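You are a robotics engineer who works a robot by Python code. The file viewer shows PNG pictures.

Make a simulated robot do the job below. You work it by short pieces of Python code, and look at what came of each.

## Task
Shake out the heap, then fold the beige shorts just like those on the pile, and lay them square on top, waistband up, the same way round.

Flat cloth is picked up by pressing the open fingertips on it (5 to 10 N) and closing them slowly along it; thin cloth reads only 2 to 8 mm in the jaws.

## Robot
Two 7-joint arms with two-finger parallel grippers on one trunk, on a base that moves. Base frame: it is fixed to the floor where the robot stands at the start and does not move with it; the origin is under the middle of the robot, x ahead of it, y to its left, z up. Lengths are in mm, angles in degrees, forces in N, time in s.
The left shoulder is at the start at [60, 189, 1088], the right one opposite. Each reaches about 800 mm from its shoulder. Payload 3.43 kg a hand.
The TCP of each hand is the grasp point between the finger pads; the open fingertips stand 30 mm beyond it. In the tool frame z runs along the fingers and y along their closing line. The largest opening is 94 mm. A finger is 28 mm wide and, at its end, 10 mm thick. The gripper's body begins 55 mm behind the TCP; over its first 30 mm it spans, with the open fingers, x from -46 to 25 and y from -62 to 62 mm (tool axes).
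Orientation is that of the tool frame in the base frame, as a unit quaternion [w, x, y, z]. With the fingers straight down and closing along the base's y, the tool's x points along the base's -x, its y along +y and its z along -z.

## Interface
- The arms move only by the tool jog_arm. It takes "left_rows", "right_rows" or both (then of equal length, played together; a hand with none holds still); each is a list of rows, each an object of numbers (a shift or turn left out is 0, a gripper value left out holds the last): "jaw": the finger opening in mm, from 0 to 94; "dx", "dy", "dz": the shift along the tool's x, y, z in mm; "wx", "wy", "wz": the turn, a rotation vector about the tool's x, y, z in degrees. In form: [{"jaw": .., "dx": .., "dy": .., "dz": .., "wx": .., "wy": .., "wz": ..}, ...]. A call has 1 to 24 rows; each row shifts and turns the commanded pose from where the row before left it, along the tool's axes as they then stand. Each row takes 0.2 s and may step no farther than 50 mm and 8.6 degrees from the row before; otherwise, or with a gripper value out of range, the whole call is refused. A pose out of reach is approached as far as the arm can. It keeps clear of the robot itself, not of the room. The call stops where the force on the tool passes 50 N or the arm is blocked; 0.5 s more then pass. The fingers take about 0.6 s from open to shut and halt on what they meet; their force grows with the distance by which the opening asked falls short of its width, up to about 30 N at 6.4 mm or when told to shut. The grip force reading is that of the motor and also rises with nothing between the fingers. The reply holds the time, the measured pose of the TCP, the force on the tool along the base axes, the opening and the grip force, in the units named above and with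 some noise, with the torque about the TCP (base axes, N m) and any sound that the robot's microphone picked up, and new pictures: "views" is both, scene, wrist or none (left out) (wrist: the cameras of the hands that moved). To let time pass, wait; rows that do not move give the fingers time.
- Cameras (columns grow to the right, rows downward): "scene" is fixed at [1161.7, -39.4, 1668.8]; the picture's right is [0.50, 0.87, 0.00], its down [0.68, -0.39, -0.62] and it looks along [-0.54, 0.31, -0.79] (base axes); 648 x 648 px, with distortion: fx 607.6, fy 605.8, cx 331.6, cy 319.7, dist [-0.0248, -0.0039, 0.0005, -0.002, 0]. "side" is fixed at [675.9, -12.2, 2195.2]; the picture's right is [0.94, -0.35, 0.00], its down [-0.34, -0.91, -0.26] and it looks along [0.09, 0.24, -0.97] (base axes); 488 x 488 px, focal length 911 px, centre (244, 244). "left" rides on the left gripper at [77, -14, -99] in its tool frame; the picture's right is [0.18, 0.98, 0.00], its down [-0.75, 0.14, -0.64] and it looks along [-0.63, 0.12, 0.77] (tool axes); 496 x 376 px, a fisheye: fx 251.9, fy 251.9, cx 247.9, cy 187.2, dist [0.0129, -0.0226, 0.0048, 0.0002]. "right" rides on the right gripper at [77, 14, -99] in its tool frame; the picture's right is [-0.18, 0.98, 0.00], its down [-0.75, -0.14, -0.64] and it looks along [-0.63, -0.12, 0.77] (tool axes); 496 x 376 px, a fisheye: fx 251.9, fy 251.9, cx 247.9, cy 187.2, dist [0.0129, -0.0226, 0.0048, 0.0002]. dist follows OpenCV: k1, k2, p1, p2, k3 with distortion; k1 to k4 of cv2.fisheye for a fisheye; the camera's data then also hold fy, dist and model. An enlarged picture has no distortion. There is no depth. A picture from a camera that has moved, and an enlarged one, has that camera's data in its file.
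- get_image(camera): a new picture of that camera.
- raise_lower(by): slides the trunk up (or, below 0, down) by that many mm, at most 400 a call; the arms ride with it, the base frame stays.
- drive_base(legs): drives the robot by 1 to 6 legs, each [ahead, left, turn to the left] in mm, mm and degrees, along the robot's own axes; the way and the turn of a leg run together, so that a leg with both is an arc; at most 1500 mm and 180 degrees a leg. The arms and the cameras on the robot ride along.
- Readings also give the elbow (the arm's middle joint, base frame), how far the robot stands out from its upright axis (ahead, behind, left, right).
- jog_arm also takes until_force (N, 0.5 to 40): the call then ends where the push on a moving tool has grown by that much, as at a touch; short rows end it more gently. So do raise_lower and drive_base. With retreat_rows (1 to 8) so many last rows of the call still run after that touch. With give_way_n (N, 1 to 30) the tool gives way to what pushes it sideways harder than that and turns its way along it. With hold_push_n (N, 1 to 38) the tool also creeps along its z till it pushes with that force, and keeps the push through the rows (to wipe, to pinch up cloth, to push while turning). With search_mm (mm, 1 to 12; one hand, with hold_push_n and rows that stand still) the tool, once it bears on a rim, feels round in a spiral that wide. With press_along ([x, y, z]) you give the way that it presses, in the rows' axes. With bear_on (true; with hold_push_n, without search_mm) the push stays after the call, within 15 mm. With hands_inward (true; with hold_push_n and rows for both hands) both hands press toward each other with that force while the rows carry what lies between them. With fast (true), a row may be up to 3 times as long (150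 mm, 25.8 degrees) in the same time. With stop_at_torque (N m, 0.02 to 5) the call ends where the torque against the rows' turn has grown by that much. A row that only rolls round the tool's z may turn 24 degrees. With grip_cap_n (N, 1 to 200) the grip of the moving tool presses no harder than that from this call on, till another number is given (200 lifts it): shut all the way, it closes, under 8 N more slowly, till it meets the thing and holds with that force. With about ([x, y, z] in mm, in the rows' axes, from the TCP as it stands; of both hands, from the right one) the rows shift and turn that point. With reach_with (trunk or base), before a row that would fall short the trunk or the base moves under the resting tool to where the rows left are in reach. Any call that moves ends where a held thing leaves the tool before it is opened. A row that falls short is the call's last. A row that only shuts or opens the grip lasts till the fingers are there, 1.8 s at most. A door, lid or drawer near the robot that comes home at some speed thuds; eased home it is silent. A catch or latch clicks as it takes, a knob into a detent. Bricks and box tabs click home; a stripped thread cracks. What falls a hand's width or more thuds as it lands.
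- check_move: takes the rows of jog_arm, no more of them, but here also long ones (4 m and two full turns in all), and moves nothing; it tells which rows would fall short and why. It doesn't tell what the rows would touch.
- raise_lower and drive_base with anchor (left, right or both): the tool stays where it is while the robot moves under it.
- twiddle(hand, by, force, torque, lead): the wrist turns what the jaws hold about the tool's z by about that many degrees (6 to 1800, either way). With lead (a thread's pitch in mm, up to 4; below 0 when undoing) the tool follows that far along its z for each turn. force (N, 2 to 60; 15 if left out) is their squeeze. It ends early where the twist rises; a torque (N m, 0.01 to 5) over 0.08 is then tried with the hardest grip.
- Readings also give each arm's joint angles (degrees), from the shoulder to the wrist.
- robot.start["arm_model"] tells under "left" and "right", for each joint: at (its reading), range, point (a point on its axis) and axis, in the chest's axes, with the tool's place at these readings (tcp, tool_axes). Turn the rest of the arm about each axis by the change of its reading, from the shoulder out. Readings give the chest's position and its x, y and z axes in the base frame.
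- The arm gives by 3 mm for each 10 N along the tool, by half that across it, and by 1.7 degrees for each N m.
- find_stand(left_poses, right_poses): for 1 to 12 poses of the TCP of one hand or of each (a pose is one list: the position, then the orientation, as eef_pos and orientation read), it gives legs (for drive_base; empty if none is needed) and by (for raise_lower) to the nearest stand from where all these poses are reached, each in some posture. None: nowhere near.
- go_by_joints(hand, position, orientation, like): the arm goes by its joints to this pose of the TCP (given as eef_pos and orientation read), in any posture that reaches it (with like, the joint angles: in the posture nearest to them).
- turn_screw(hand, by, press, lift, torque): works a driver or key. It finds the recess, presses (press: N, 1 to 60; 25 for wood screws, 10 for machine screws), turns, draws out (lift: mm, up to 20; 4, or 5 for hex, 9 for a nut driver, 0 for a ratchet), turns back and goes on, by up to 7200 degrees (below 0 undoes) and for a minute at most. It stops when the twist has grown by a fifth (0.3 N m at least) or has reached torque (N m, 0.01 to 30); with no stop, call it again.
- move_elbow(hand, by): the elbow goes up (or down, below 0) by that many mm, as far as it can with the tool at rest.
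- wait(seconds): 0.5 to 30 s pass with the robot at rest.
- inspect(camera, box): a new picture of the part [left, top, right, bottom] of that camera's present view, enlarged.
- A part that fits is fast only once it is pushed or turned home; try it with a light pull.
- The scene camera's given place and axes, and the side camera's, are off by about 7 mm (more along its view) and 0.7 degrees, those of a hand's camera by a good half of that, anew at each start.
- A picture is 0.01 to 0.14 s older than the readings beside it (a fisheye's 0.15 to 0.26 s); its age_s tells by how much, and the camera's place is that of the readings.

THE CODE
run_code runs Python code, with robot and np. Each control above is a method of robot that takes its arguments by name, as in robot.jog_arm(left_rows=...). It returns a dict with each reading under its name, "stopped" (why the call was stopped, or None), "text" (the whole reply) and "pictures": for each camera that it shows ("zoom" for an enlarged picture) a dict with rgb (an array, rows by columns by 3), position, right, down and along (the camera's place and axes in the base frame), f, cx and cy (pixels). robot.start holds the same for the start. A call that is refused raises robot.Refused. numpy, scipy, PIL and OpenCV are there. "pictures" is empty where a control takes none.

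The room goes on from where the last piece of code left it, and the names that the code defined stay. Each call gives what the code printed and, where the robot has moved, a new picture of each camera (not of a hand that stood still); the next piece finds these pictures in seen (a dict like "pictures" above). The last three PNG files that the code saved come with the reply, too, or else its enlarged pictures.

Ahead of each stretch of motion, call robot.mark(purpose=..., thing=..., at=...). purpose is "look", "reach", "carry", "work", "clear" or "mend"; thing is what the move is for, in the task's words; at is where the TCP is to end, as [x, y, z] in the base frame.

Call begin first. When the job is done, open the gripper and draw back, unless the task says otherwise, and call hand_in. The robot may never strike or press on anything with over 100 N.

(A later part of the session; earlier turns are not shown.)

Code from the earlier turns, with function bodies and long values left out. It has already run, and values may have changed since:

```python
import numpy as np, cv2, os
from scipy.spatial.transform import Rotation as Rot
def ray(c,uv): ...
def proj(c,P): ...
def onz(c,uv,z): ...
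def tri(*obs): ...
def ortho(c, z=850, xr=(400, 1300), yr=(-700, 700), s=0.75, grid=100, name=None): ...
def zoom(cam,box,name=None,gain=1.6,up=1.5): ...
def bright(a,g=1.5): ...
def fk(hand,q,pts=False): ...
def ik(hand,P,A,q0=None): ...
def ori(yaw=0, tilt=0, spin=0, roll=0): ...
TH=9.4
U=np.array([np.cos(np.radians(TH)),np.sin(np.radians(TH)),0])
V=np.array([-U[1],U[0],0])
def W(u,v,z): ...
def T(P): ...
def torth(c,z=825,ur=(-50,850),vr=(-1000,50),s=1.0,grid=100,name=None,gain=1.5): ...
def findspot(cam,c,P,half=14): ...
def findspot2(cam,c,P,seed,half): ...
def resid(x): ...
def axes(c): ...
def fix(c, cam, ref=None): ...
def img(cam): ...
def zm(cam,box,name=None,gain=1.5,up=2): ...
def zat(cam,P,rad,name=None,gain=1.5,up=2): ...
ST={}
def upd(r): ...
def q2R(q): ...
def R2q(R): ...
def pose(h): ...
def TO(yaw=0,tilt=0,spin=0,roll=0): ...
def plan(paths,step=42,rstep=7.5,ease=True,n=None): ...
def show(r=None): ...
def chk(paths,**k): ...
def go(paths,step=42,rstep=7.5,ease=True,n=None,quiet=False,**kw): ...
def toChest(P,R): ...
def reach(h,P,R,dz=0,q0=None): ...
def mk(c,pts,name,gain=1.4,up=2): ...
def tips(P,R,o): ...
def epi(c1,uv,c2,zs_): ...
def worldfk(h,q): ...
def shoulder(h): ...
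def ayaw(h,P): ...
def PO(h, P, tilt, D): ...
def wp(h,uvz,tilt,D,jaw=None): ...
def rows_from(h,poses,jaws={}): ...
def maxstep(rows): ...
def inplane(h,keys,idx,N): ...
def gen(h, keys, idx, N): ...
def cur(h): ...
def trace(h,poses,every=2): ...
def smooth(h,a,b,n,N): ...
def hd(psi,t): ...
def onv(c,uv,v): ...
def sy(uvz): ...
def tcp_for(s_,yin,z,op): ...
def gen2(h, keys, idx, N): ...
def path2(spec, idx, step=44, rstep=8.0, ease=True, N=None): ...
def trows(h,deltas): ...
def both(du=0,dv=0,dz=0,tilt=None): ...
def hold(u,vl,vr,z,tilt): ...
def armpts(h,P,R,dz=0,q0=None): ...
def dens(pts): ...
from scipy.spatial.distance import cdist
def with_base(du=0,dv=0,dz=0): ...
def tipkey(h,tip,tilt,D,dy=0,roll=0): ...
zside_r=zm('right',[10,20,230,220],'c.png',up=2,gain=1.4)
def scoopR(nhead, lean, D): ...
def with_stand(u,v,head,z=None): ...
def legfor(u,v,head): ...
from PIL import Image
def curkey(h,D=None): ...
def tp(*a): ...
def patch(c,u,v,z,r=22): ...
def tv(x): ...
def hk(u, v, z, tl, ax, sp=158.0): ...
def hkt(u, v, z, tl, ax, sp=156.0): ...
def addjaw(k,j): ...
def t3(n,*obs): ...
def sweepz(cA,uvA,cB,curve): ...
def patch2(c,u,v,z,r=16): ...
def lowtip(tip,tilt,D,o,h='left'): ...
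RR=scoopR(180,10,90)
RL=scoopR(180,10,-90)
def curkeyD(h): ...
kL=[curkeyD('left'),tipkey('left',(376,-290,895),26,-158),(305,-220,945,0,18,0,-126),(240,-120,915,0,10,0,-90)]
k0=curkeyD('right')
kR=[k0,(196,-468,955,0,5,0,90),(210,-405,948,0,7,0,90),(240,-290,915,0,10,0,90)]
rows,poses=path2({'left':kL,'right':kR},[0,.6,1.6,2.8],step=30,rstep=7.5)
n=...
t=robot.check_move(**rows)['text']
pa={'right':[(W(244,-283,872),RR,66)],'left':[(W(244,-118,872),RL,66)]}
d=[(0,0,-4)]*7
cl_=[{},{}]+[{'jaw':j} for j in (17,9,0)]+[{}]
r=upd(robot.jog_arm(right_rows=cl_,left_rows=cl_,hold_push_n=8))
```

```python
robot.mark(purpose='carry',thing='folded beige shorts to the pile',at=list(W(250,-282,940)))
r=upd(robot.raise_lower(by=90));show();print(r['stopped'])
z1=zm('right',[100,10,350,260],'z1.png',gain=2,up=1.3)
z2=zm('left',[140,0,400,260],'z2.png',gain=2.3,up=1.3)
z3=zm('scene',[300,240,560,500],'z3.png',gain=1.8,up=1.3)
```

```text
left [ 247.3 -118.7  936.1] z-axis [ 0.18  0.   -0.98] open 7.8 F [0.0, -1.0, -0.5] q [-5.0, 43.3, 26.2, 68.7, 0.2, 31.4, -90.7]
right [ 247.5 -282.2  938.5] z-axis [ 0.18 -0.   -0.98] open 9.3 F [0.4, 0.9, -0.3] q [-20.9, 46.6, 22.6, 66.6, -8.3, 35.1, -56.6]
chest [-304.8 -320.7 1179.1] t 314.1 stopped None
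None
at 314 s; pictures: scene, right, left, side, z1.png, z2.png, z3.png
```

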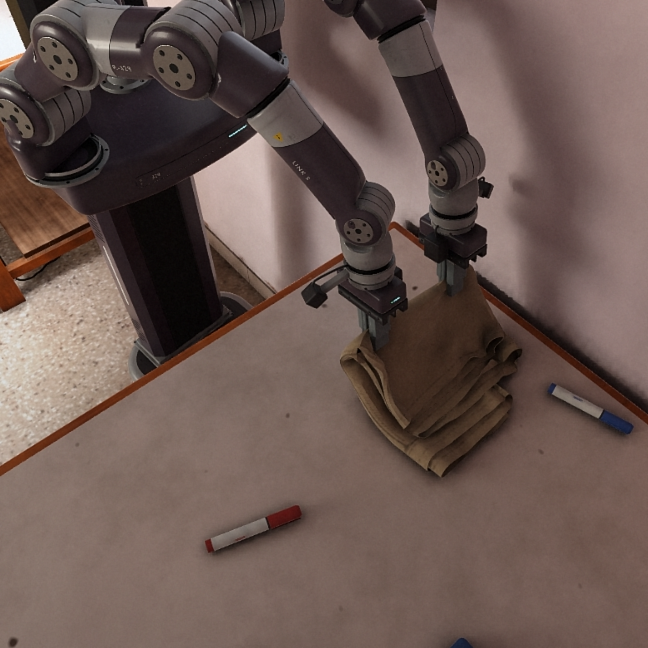

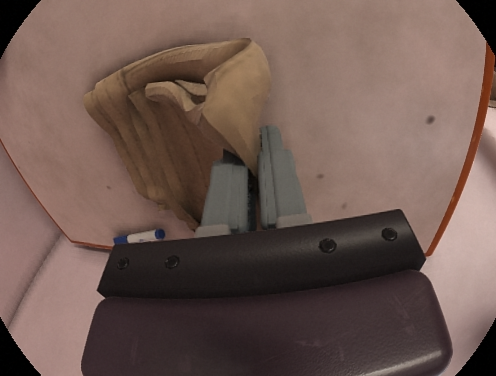

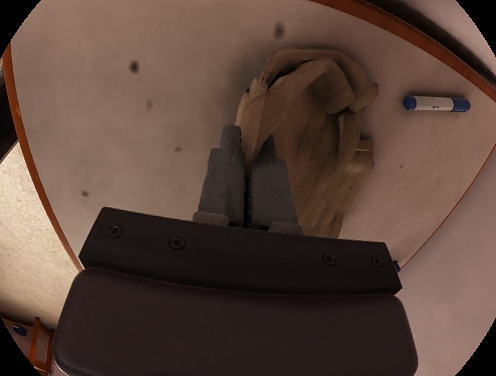

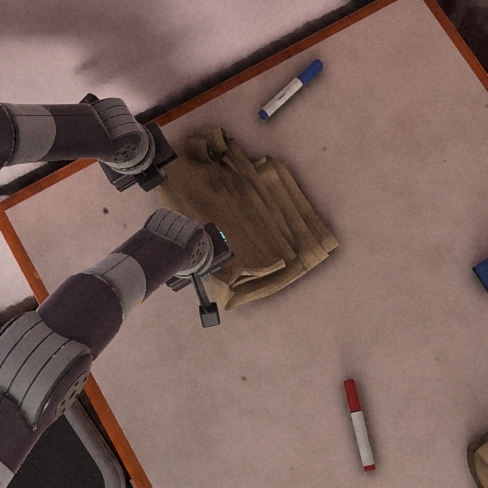

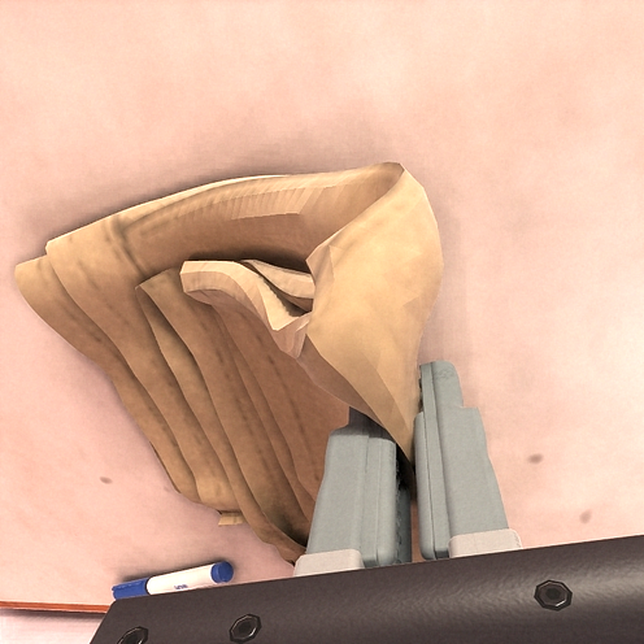

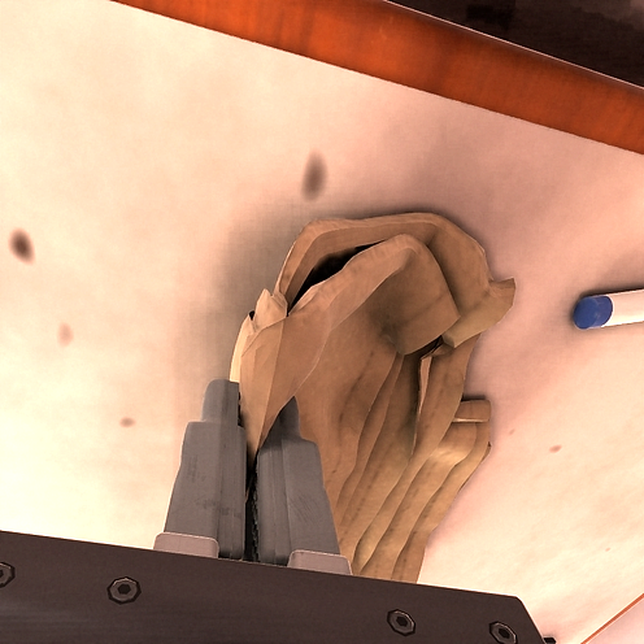

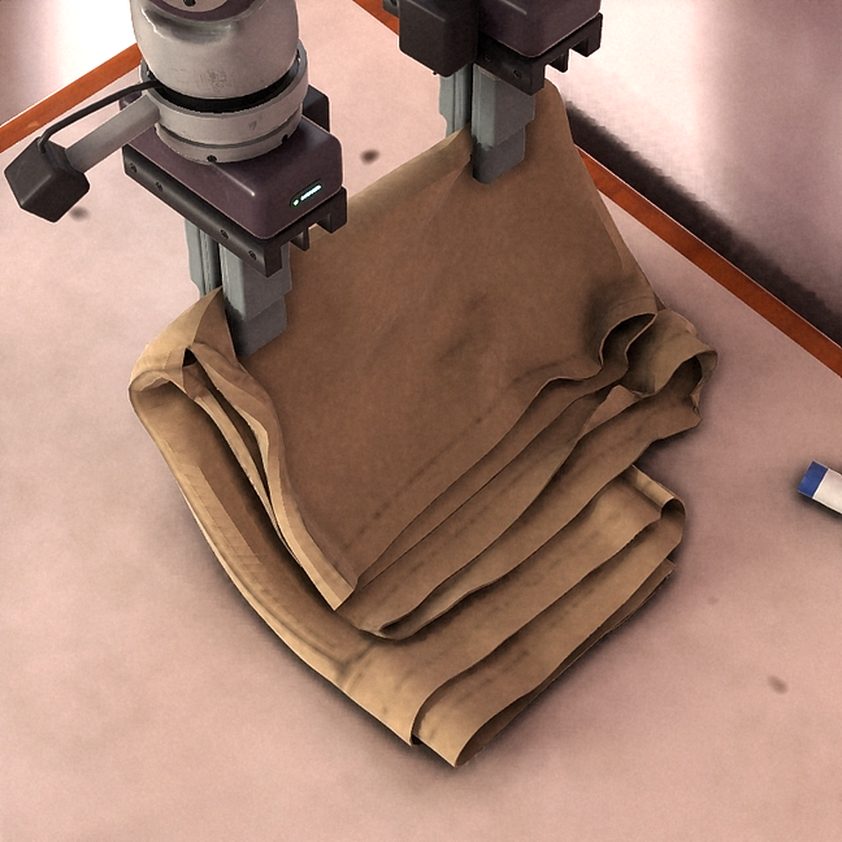

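```python
r=upd(robot.raise_lower(by=100));show();print(r['stopped'])
z1=zm('right',[100,10,350,260],'z1.png',gain=2,up=1.3)
z2=zm('left',[140,0,400,260],'z2.png',gain=2.3,up=1.3)
z3=zm('scene',[300,200,560,460],'z3.png',gain=1.8,up=1.3)
```

```text
left [ 247.5 -118.1 1035.5] z-axis [ 0.18  0.   -0.98] open 7.8 F [-0.2, -1.2, -0.5] q [-5.0, 43.3, 26.0, 68.9, 0.2, 31.3, -90.8]
right [ 248.3 -281.8 1039. ] z-axis [ 0.18 -0.   -0.98] open 9.3 F [0.4, 1.1, -1.0] q [-20.9, 46.7, 22.4, 66.7, -8.3, 35.2, -56.7]
chest [-304.3 -320.8 1278.6] t 315.9 stopped None
None
at 317 s; pictures: scene, right, left, side, z1.png, z2.png, z3.png
```

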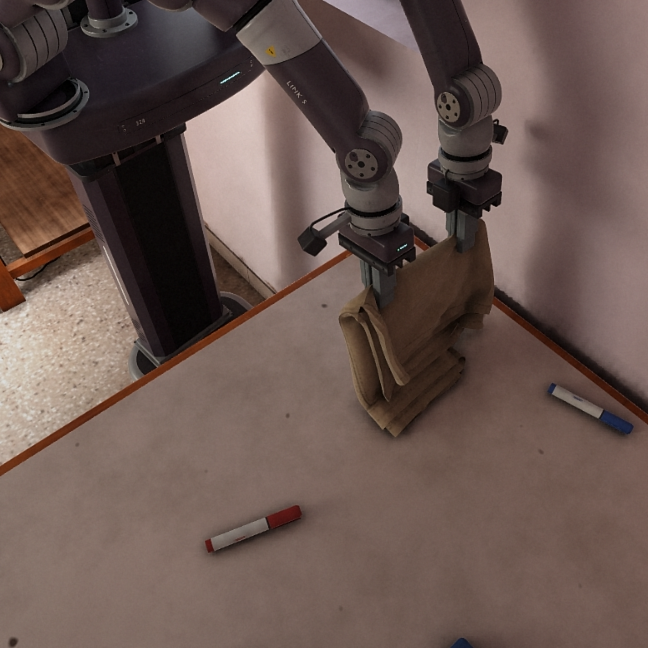

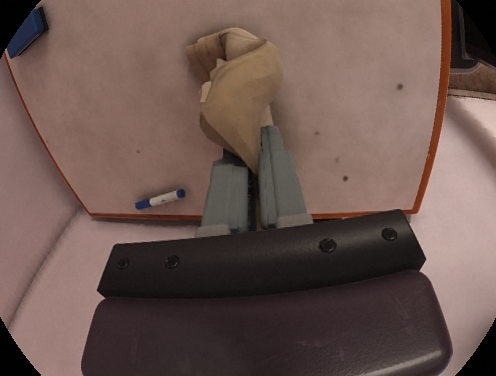

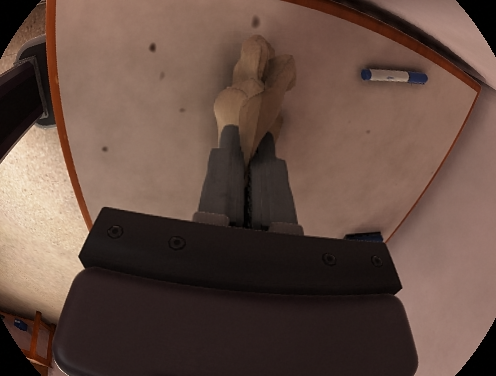

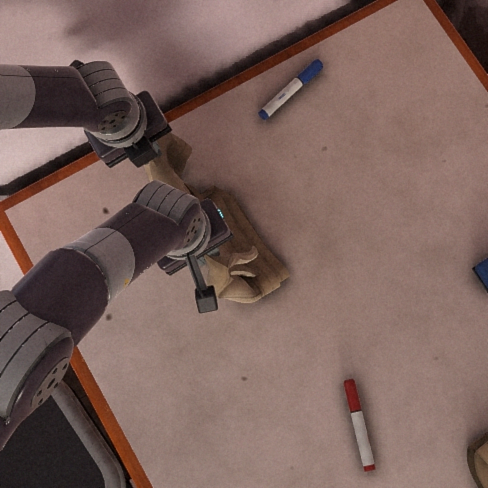

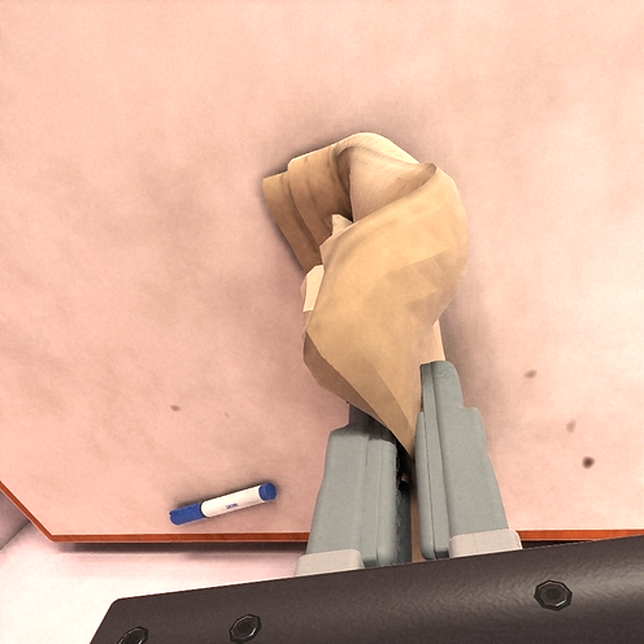

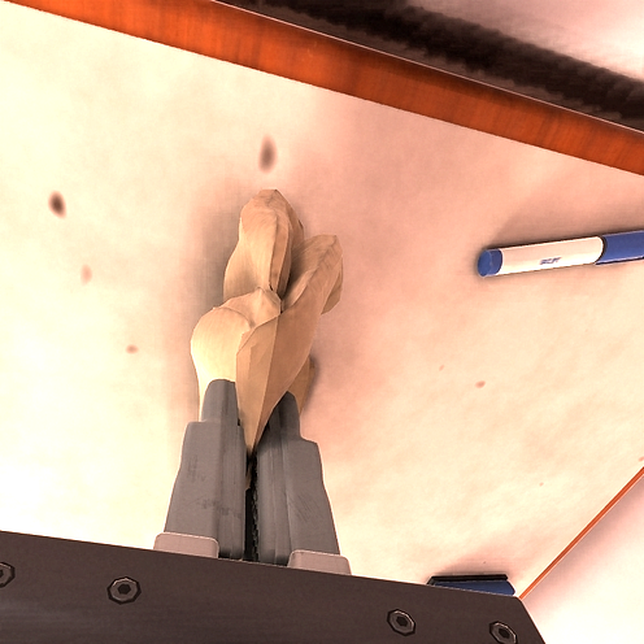

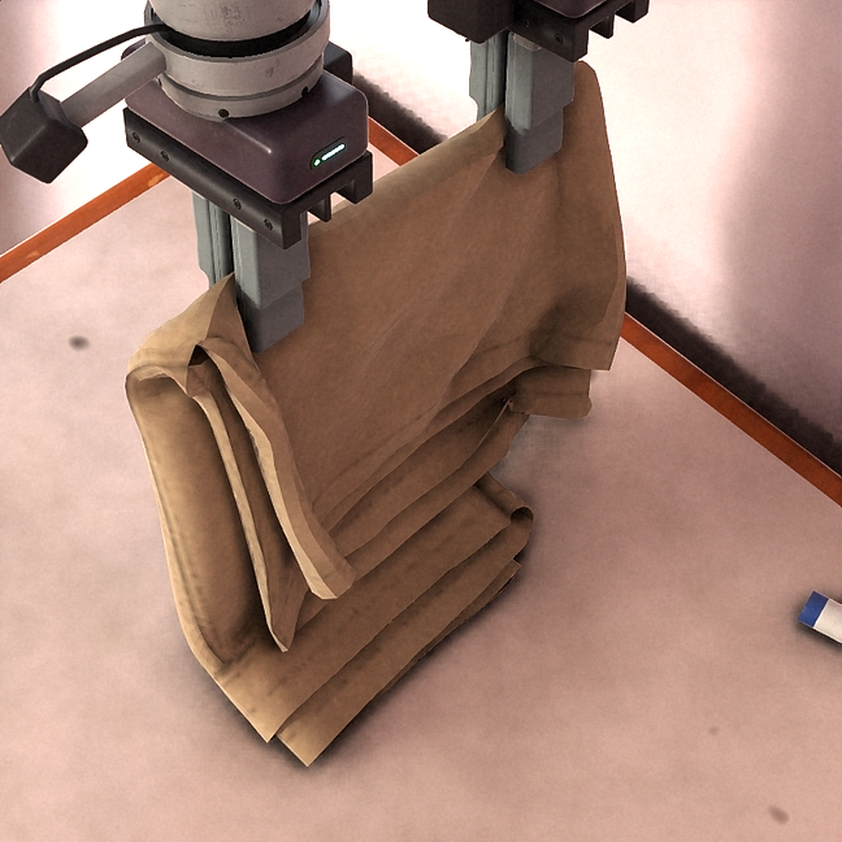

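```python
r=upd(robot.raise_lower(by=105));show();print(r['stopped'])
z3=zm('scene',[300,160,580,440],'z3.png',gain=1.8,up=1.3)
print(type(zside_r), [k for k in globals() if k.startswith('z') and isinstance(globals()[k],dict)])
Image.fromarray(bright(cv2.resize(zside_r['rgb'],None,fx=2,fy=2,interpolation=cv2.INTER_CUBIC),1.8)).save('z1.png')
torth(zside_r,z=0,ur=(-600,1100),vr=(-2200,-700),s=0.6,grid=100,gain=2,name='m1.png');print(T(zside_r['position']))
```

```text
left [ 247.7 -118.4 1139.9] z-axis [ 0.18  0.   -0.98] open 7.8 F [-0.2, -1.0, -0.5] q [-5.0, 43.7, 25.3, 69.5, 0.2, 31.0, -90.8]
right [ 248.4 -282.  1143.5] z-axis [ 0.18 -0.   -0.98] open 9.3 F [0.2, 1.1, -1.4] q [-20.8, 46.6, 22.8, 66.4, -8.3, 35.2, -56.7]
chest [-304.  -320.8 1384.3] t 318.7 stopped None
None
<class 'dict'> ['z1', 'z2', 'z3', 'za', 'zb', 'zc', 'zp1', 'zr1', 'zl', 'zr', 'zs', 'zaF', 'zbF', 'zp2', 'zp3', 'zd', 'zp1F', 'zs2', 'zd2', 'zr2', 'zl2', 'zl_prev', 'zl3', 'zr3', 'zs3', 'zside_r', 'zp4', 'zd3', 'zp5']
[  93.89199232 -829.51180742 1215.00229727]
at 319 s; pictures: scene, right, left, side, z3.png, z1.png, m1.png
```

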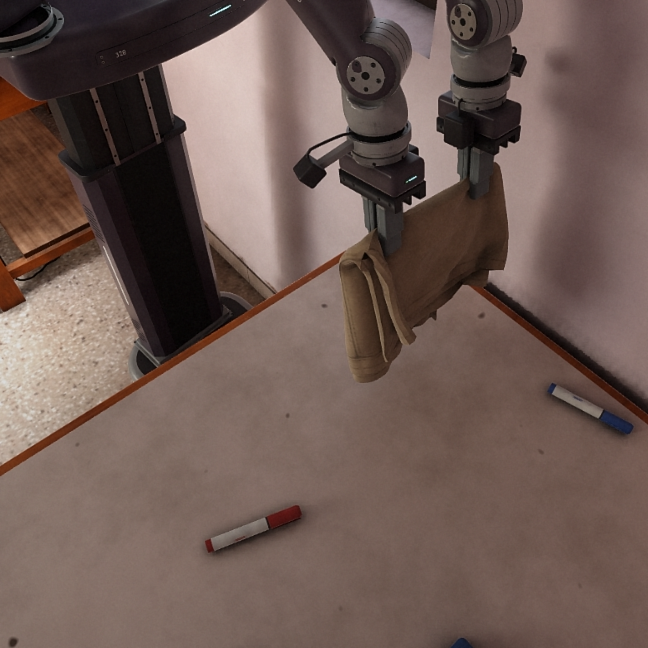

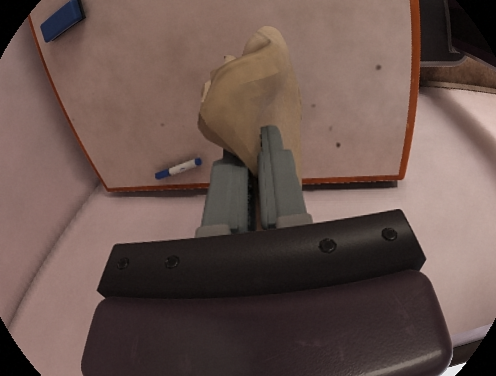

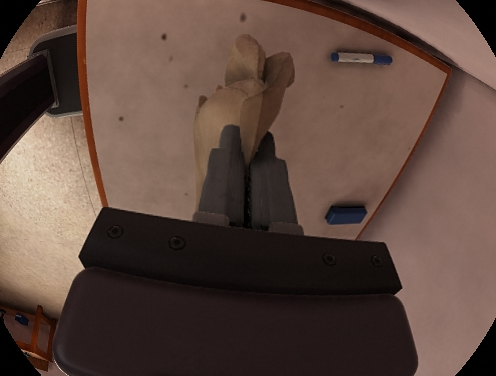

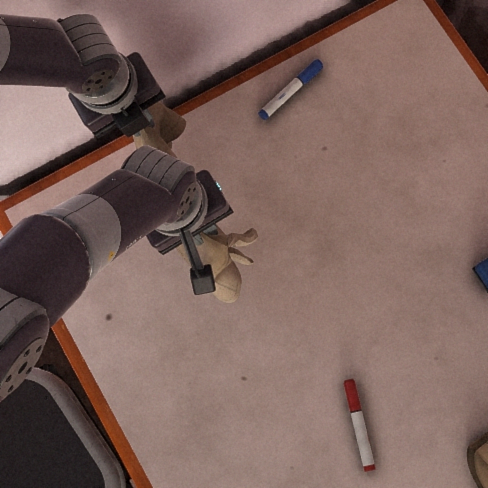

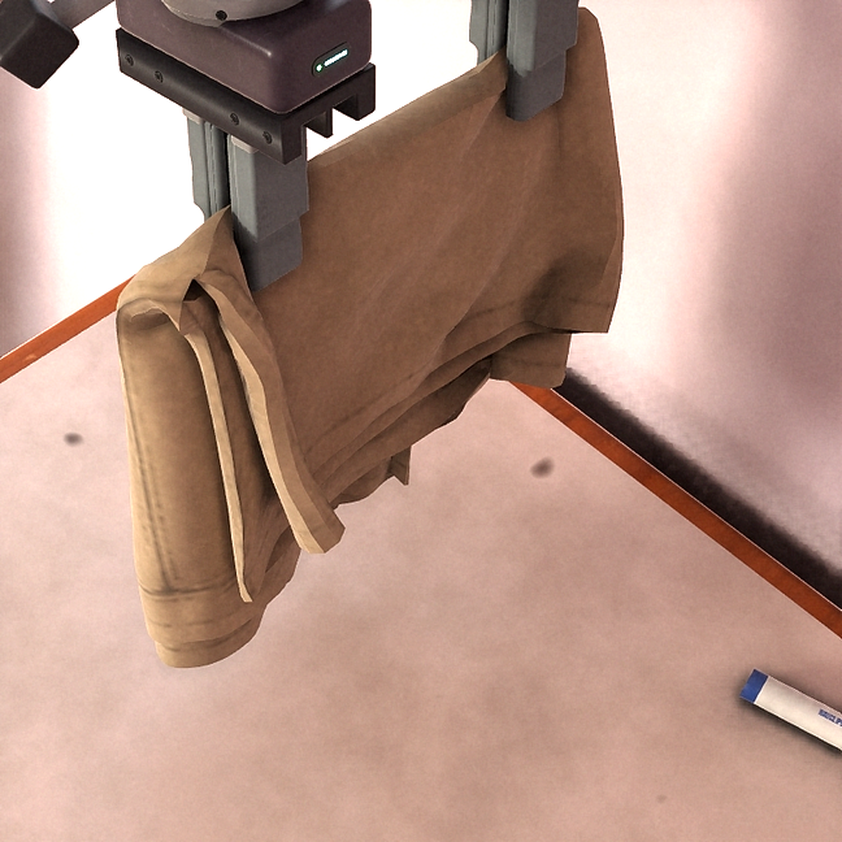

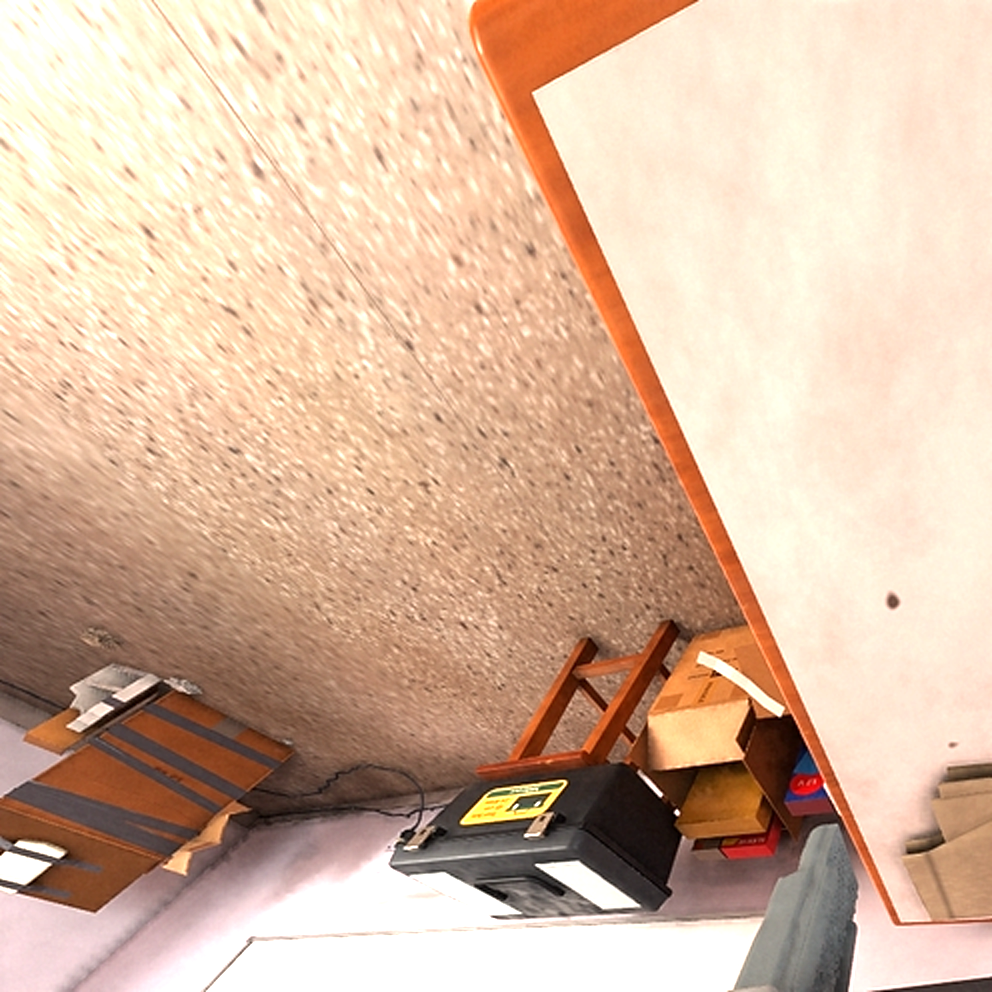

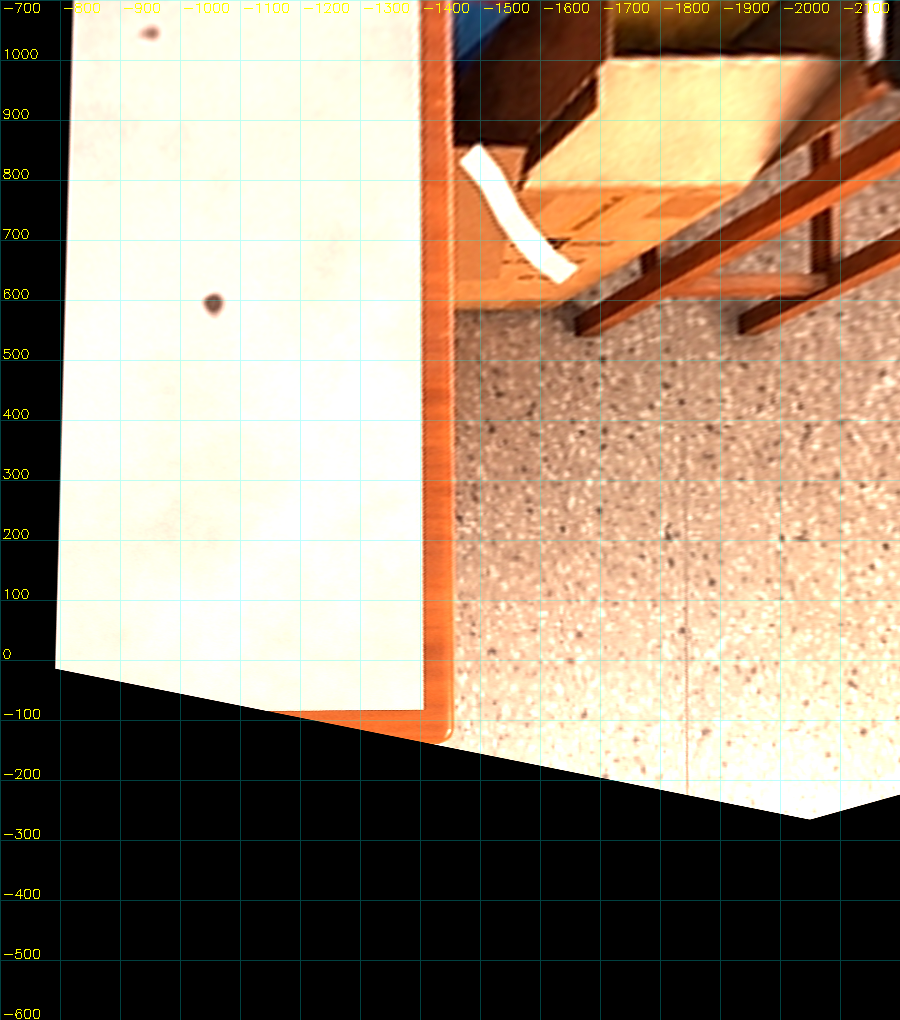

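```python
PH=95.7
Fw=np.array([np.cos(np.radians(PH)),np.sin(np.radians(PH))]);Lf=np.array([-Fw[1],Fw[0]])
FF=np.array([744,-675.]);SP=163.5
def laypose(s,h,fw,rollL=0,rollR=0,b0=62,fin=25,ph=None,FFx=None):
    f=Fw if ph is None else np.array([np.cos(np.radians(ph)),np.sin(np.radians(ph))]);l=np.array([-f[1],f[0]]);p=PH if ph is None else ph
    out={}
    for hd,b,D,ro in (('right',b0,90,rollR),('left',b0+SP,-90,rollL)):
        xy=(FF if FFx is None else FFx)+l*b+f*(s-fin);R=scoopR(180+p,fw,p+D)
        ax=f[0]*U+f[1]*V
        R=Rot.from_rotvec(ax*np.radians(-ro)).as_matrix()@R   # ro>0: tips point to the robot's right
        out[hd]=(W(xy[0],xy[1],838+h)-R[:,2]*28,R)
    return out
print(tv(laypose(0,25,10,10)['left'][1][:,2]))
LP=[(-285,268),(-255,235),(-200,180),(-140,115),(-85,62),(-45,35),(0,25),(35,45)]
def evalstand(u,v,hd,cz,fws,rls,verbose=False):
    worst=0;g=1e9;j6=1e9
    with with_stand(u,v,hd,cz):
        qa=[-40,10,30,100,0,30,-50];qb=[-60,30,20,80,20,40,-20]
        for (s,h),fw,rl in zip(LP,fws,rls):
            o=laypose(s,h,fw,rl,0)
            qa,ea,pa_=armpts('right',*o['right'],q0=qa);qb,eb,pb=armpts('left',*o['left'],q0=qb)
            gap=cdist(dens(pa_),dens(pb)).min();worst=max(worst,ea,eb);g=min(g,gap);j6=min(j6,abs(qa[5]),abs(qb[5]))
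            if verbose: print((s,h),qa.round(),round(ea,1),qb.round(),round(eb,1),round(gap))
    return round(worst,1),round(g),round(j6)
fws=[8,8,8,8,10,12,14,18];rls=[0,0,2,4,6,8,9,10]
for st in [(330,-1258,90,1220),(330,-1280,75,1220),(330,-1300,60,1220),(300,-1280,75,1220),(330,-1280,75,1260),(330,-1280,75,1180),(330,-1270,82,1220)]:
    print(st,evalstand(*st,fws,rls))
evalstand(330,-1280,75,1220,fws,rls,True)
```

```text
[ 0.15  0.19 -0.97]
(330, -1258, 90, 1220) (np.float64(0.0), 137, 18)
(330, -1280, 75, 1220) (np.float64(0.0), 144, 24)
(330, -1300, 60, 1220) (np.float64(33.9), 146, 16)
(300, -1280, 75, 1220) (np.float64(0.0), 139, 28)
(330, -1280, 75, 1260) (np.float64(0.0), 149, 22)
(330, -1280, 75, 1180) (np.float64(1.5), 139, 23)
(330, -1270, 82, 1220) (np.float64(0.0), 141, 23)
(-285, 268) [  22.   -3.   30.  107.    8.   39. -139.] 0.0 [-56.  19.  20.  89. -10.  51.  -7.] 0.0 144
(-255, 235) [  18.    4.   32.  103.    9.   35. -136.] 0.0 [-52.  23.  21.  88. -10.  46. -10.] 0.0 149
(-200, 180) [  13.   17.   33.   93.    9.   30. -131.] 0.0 [-45.  29.  24.  84. -11.  37. -17.] 0.0 162
(-140, 115) [   9.   34.   31.   80.    8.   28. -127.] 0.0 [-37.  41.  25.  77.  -9.  30. -24.] 0.0 170
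(-85, 62) [   6.   49.   27.   67.    9.   28. -125.] 0.0 [-32.  52.  23.  68. -10.  26. -28.] 0.0 173
(-45, 35) [   4.   60.   23.   57.   10.   30. -123.] 0.0 [-28.  59.  22.  62. -10.  24. -32.] 0.0 175
(0, 25) [   3.   71.   15.   45.    9.   35. -120.] 0.0 [-25.  66.  18.  55.  -9.  26. -36.] 0.0 177
(35, 45) [   2.   75.   11.   40.   11.   38. -120.] 0.0 [-23.  67.  16.  52. -13.  26. -34.] 0.0 178
at 319 s; pictures: none, as the robot has not moved
```

```python
for uv in [(178,667),(160,660),(250,635),(408,485),(248,600),(322,553),(608,332),(563,386)]:
    print(uv,[T(onz(z3,(uv[0]/1.3,uv[1]/1.3),z)).round().tolist() for z in (840,860,880,920,960)])
zd=zm('side',[130,100,330,320],'z1.png',gain=1.8,up=1.6)
def simleg(p,leg,n=30):
    out=[];x,y,h=p;a,l,t=leg
    for i in range(n):
        hm=np.radians(h+t/n/2);x+=(a*np.cos(hm)-l*np.sin(hm))/n;y+=(a*np.sin(hm)+l*np.cos(hm))/n;h+=t/n;out.append((x,y,h))
    return out
def legbetween(p,q):
    d=np.array(q[:2])-p[:2];dh=q[2]-p[2];a=np.radians(p[2]+dh/2);k=1 if abs(dh)<1e-3 else np.radians(dh/2)/np.sin(np.radians(dh/2))
    l=np.array([[np.cos(a),np.sin(a)],[-np.sin(a),np.cos(a)]])@d*k;return [float(l[0]),float(l[1]),float(dh)]
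def clear_(p):
    out=[]
    for th in np.arange(0,360,5):
        c=np.array([np.sign(np.cos(np.radians(th+.1)))*160,np.sign(np.sin(np.radians(th+.1)))*130])+75*np.array([np.cos(np.radians(th)),np.sin(np.radians(th))])
        a=np.radians(p[2]);q=np.array(p[:2])+np.array([[np.cos(a),-np.sin(a)],[np.sin(a),np.cos(a)]])@c;out.append(q)
    out=np.array(out);du=np.maximum(35-out[:,0],0);dv=np.maximum(-1003-out[:,1],0);return round(np.hypot(du,dv).min()),round(out[:,0].max())
p1=np.array([-295,-1190,8.]);p2=np.array([305,-1278,80.])
for p in simleg(p1,legbetween(p1,p2))[::3]+[p2]:
    a=np.radians(p[2]);M=np.array([[np.cos(a),-np.sin(a)],[np.sin(a),np.cos(a)]])
    print(np.round(p),clear_(p),(np.array(p[:2])+M@[562,62]).round(),(np.array(p[:2])+M@[562,-85]).round())
```

```text
(178, 667) [[267.0, -320.0, 840.0], [276.0, -329.0, 860.0], [284.0, -337.0, 880.0], [302.0, -355.0, 920.0], [319.0, -372.0, 960.0]]
(160, 660) [[258.0, -325.0, 840.0], [266.0, -333.0, 860.0], [275.0, -342.0, 880.0], [293.0, -359.0, 920.0], [311.0, -376.0, 960.0]]
(250, 635) [[277.0, -277.0, 840.0], [285.0, -287.0, 860.0], [293.0, -297.0, 880.0], [310.0, -316.0, 920.0], [327.0, -335.0, 960.0]]
(408, 485) [[260.0, -139.0, 840.0], [269.0, -152.0, 860.0], [278.0, -165.0, 880.0], [295.0, -192.0, 920.0], [313.0, -218.0, 960.0]]
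(248, 600) [[259.0, -263.0, 840.0], [268.0, -273.0, 860.0], [277.0, -283.0, 880.0], [295.0, -303.0, 920.0], [312.0, -323.0, 960.0]]
(322, 553) [[263.0, -210.0, 840.0], [272.0, -221.0, 860.0], [280.0, -233.0, 880.0], [298.0, -255.0, 920.0], [315.0, -278.0, 960.0]]
(608, 332) [[256.0, 39.0, 840.0], [265.0, 21.0, 860.0], [274.0, 4.0, 880.0], [292.0, -31.0, 920.0], [310.0, -66.0, 960.0]]
(563, 386) [[267.0, -15.0, 840.0], [276.0, -31.0, 860.0], [285.0, -47.0, 880.0], [302.0, -80.0, 920.0], [319.0, -112.0, 960.0]]
[ -279. -1205.    10.] (111, -23) [  262. -1042.] [  289. -1187.]
[ -228. -1245.    18.] (91, 38) [  289. -1016.] [  333. -1156.]
[ -173. -1278.    25.] (73, 102) [ 311. -986.] [  373. -1120.]
[ -114. -1305.    32.] (60, 166) [ 330. -954.] [  408. -1079.]
[  -52. -1323.    39.] (52, 229) [ 345. -920.] [  438. -1034.]
[   12. -1334.    46.] (51, 292) [ 355. -884.] [ 461. -986.]
[   77. -1337.    54.] (53, 351) [ 360. -848.] [ 479. -935.]
[  141. -1331.    61.] (50, 408) [ 362. -811.] [ 490. -882.]
[  205. -1318.    68.] (43, 460) [ 358. -774.] [ 494. -829.]
[  266. -1296.    75.] (31, 508) [ 350. -737.] [ 492. -775.]
[  305. -1278.    80.] (20, 536) [ 342. -714.] [ 486. -739.]
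at 321 s; pictures: z1.png
```

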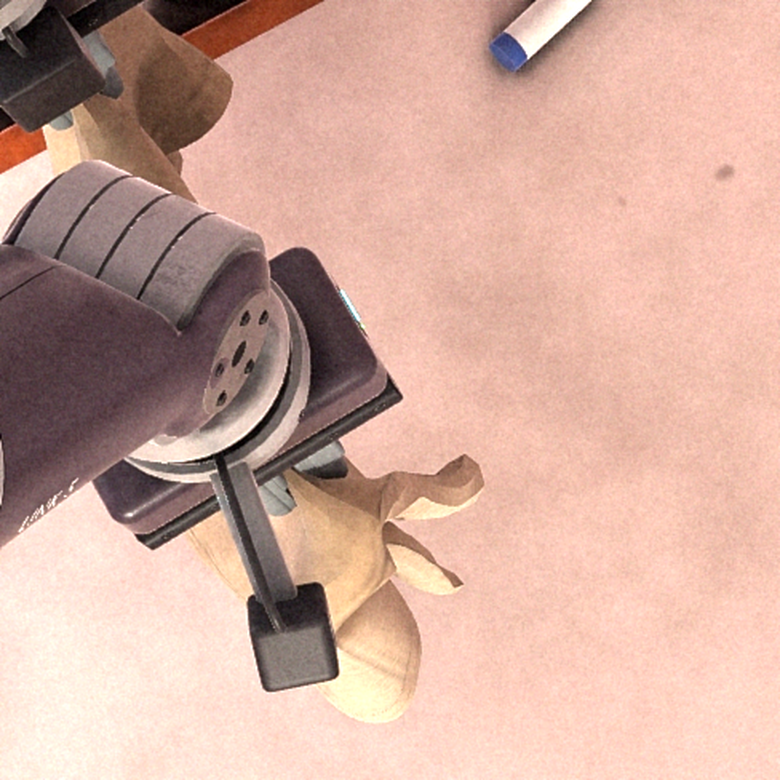

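```python
for uv in [(178,667),(165,663),(200,665)]:
    for uw in [(375,720),(400,712)]:
        t3(str((uv,uw)),(z3,(uv[0]/1.3,uv[1]/1.3)),(zd,(uw[0]/1.6,uw[1]/1.6)))
t3('outer leg inner corner',(z3,(340/1.3,532/1.3)),(zd,(467/1.6,456/1.6)))
t3('inner leg inner corner',(z3,(247/1.3,600/1.3)),(zd,(460/1.6,585/1.6)))
t3('crotch',(z3,(183/1.3,300/1.3)),(zd,(383/1.6,522/1.6)))
for h in ('left','right'):
    P,R=pose(h);print(h,T(P+R[:,2]*30).round())
```

```text
((178, 667), (375, 720)) [ 260.2 -318.4  827.5] [3.8 3.8]
((178, 667), (400, 712)) [ 269.  -325.3  846.5] [2.5 2.5]
((165, 663), (375, 720)) [ 258.2 -322.4  835.1] [0.9 0.9]
((165, 663), (400, 712)) [ 267.  -329.2  854. ] [0.4 0.4]
((200, 665), (375, 720)) [ 263.3 -312.5  824.3] [9.6 9.6]
((200, 665), (400, 712)) [ 272.  -319.6  843.3] [8.1 8.1]
outer leg inner corner [ 326.2 -279.6  990.9] [1.4 1.4]
inner leg inner corner [ 304.7 -312.9  941.9] [1.4 1.4]
crotch [ 266.7 -323.9 1129. ] [6.3 6.3]
left [ 253. -118. 1110.]
right [ 254. -282. 1114.]
at 321 s; pictures: none, as the robot has not moved
```

```python
robot.mark(purpose='carry',thing='folded beige shorts to the pile',at=list(W(690,-995,1140)))
r=upd(robot.raise_lower(by=25));print(r['stopped'])
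r=upd(robot.drive_base(legs=[legfor(-295,-1190,8)]));print(r['stopped']);show()
```

```text
None
None
left [ 254.4 -997.5 1166. ] z-axis [ 0.18  0.   -0.98] open 7.8 F [0.1, -1.1, -1.4] q [-5.0, 43.2, 25.9, 69.2, 0.2, 31.3, -90.8]
right [  258.8 -1160.7  1169. ] z-axis [ 0.18 -0.   -0.98] open 9.3 F [0.2, 0.8, -1.5] q [-20.9, 46.9, 22.0, 67.1, -8.3, 35.1, -56.6]
chest [ -292.6 -1212.   1408.8] t 327.3 stopped None
at 328 s; pictures: scene, right, left, side
```

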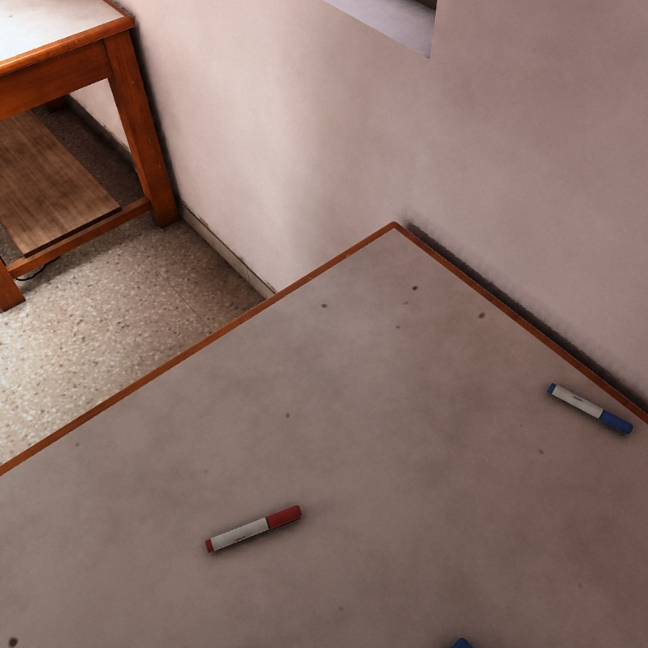

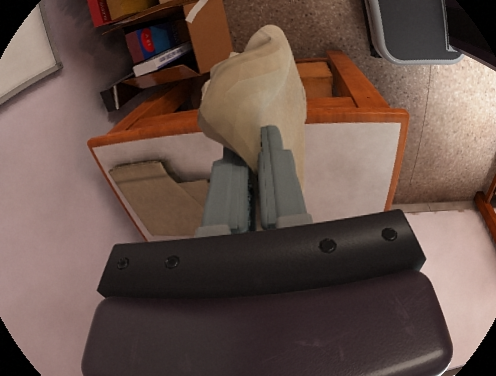

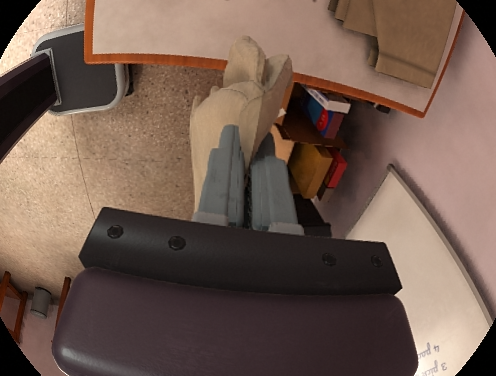

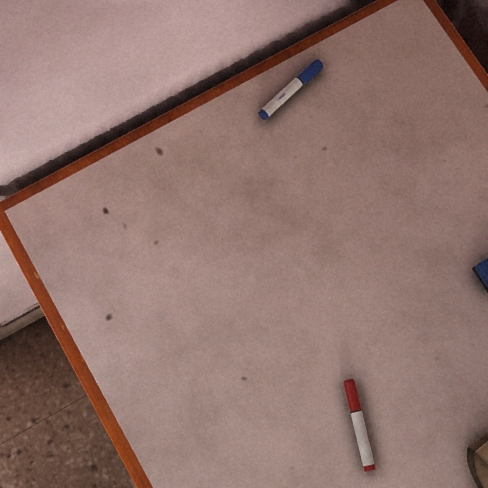

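```python
cl=img('left');cr=img('right')
a=torth(cl,z=810,ur=(-50,900),vr=(-1150,-600),s=.9,grid=50,gain=1.6)
b=torth(cr,z=810,ur=(-50,900),vr=(-1150,-600),s=.9,grid=50,gain=1.6)
c=torth(cr,z=0,ur=(-50,900),vr=(-1400,-850),s=.9,grid=50,gain=2.2)
Image.fromarray(np.hstack([a,b,c])).save('m1.png')
z1=zm('right',[80,0,420,170],'z1.png',gain=2.0,up=2)
print(T(cr['position']),T(cl['position']),ST['robot x, y, heading'])
```

```text
[  231.0714152  -1239.86883173  1265.26871056] [ 222.15053796 -919.79823603 1264.85094203] [348.3, -719.6, 16.5]
at 328 s; pictures: m1.png, z1.png
```

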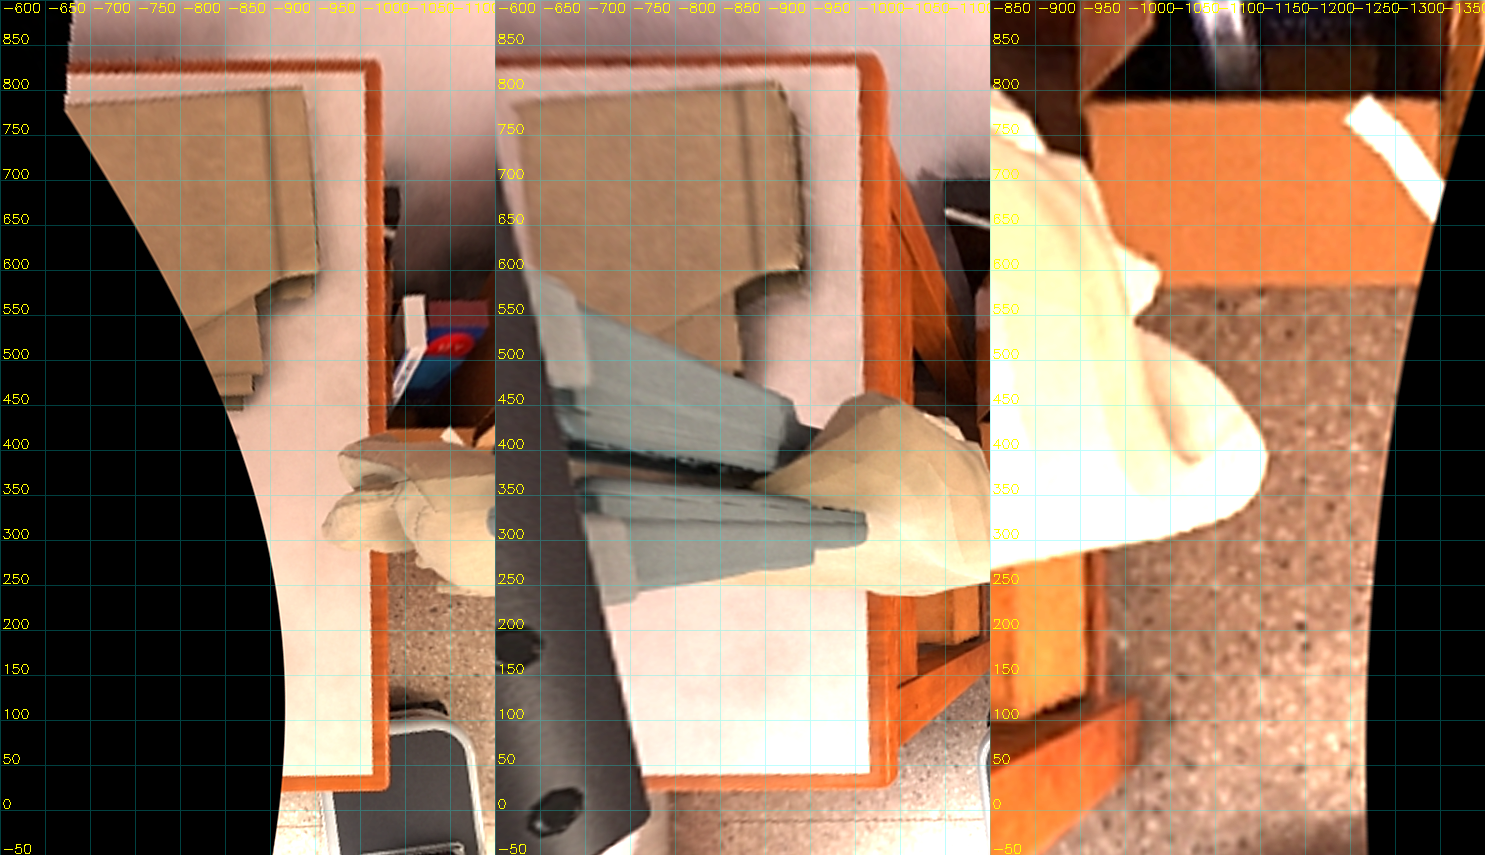

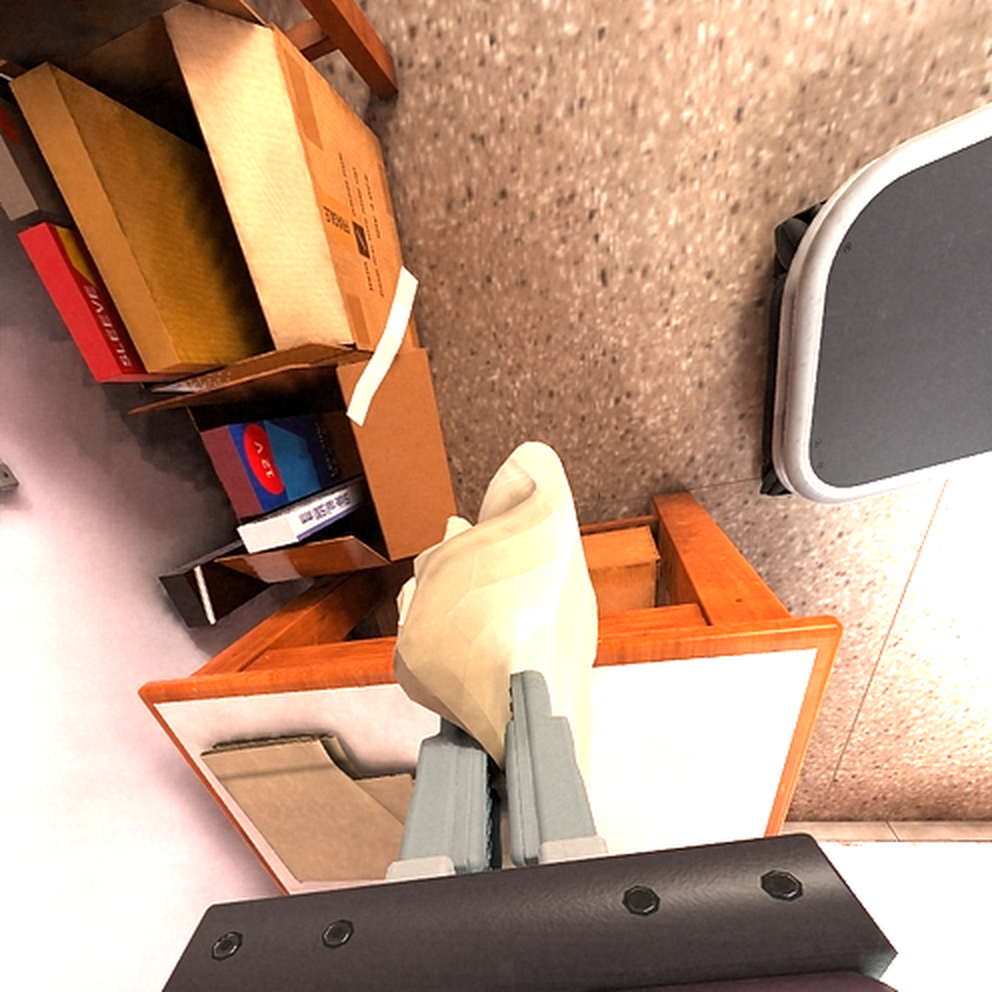

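```python
leg=legfor(295,-1292,80);print(leg)
p1=np.r_[T(np.r_[ST['robot x, y, heading'][:2],0])[:2],ST['robot x, y, heading'][2]-TH]
print([ (np.round(p).tolist(),clear_(p)) for p in simleg(p1,leg)[2::4]])
r=upd(robot.drive_base(legs=[leg]));print(r['stopped']);show();print(ST['robot x, y, heading'][2]-TH,ST['stands out'])
cl=img('left');cr=img('right')
a=torth(cl,z=836,ur=(300,900),vr=(-1100,-550),s=1.3,grid=50,gain=1.6)
b=torth(cr,z=836,ur=(300,900),vr=(-1100,-550),s=1.3,grid=50,gain=1.6)
Image.fromarray(np.hstack([a,b])).save('m1.png')
```

```text
[400.2688645756877, -494.43665286738224, 72.9]
[([-246.0, -1256.0, 14.0], (105, 17)), ([-174.0, -1301.0, 24.0], (87, 101)), ([-95.0, -1332.0, 34.0], (74, 185)), ([-12.0, -1350.0, 44.0], (70, 268)), ([72.0, -1354.0, 53.0], (70, 347)), ([156.0, -1344.0, 63.0], (64, 420)), ([238.0, -1319.0, 73.0], (50, 484))]
None
left [ 268.7 -696.1 1165.9] z-axis [ 0.05  0.17 -0.98] open 7.8 F [0.8, -0.5, -0.6] q [-5.0, 43.3, 25.9, 69.1, 0.2, 31.2, -90.8]
right [ 425.2 -744.2 1168.9] z-axis [ 0.05  0.17 -0.98] open 9.0 F [-1.0, 0.6, -1.3] q [-20.9, 46.9, 21.9, 67.1, -8.3, 35.1, -56.5]
chest [  298.3 -1282.9  1408.8] t 332.0 stopped None
78.8 [610.0, 260.0, 260.0, 270.0]
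at 333 s; pictures: scene, right, left, side, m1.png
```

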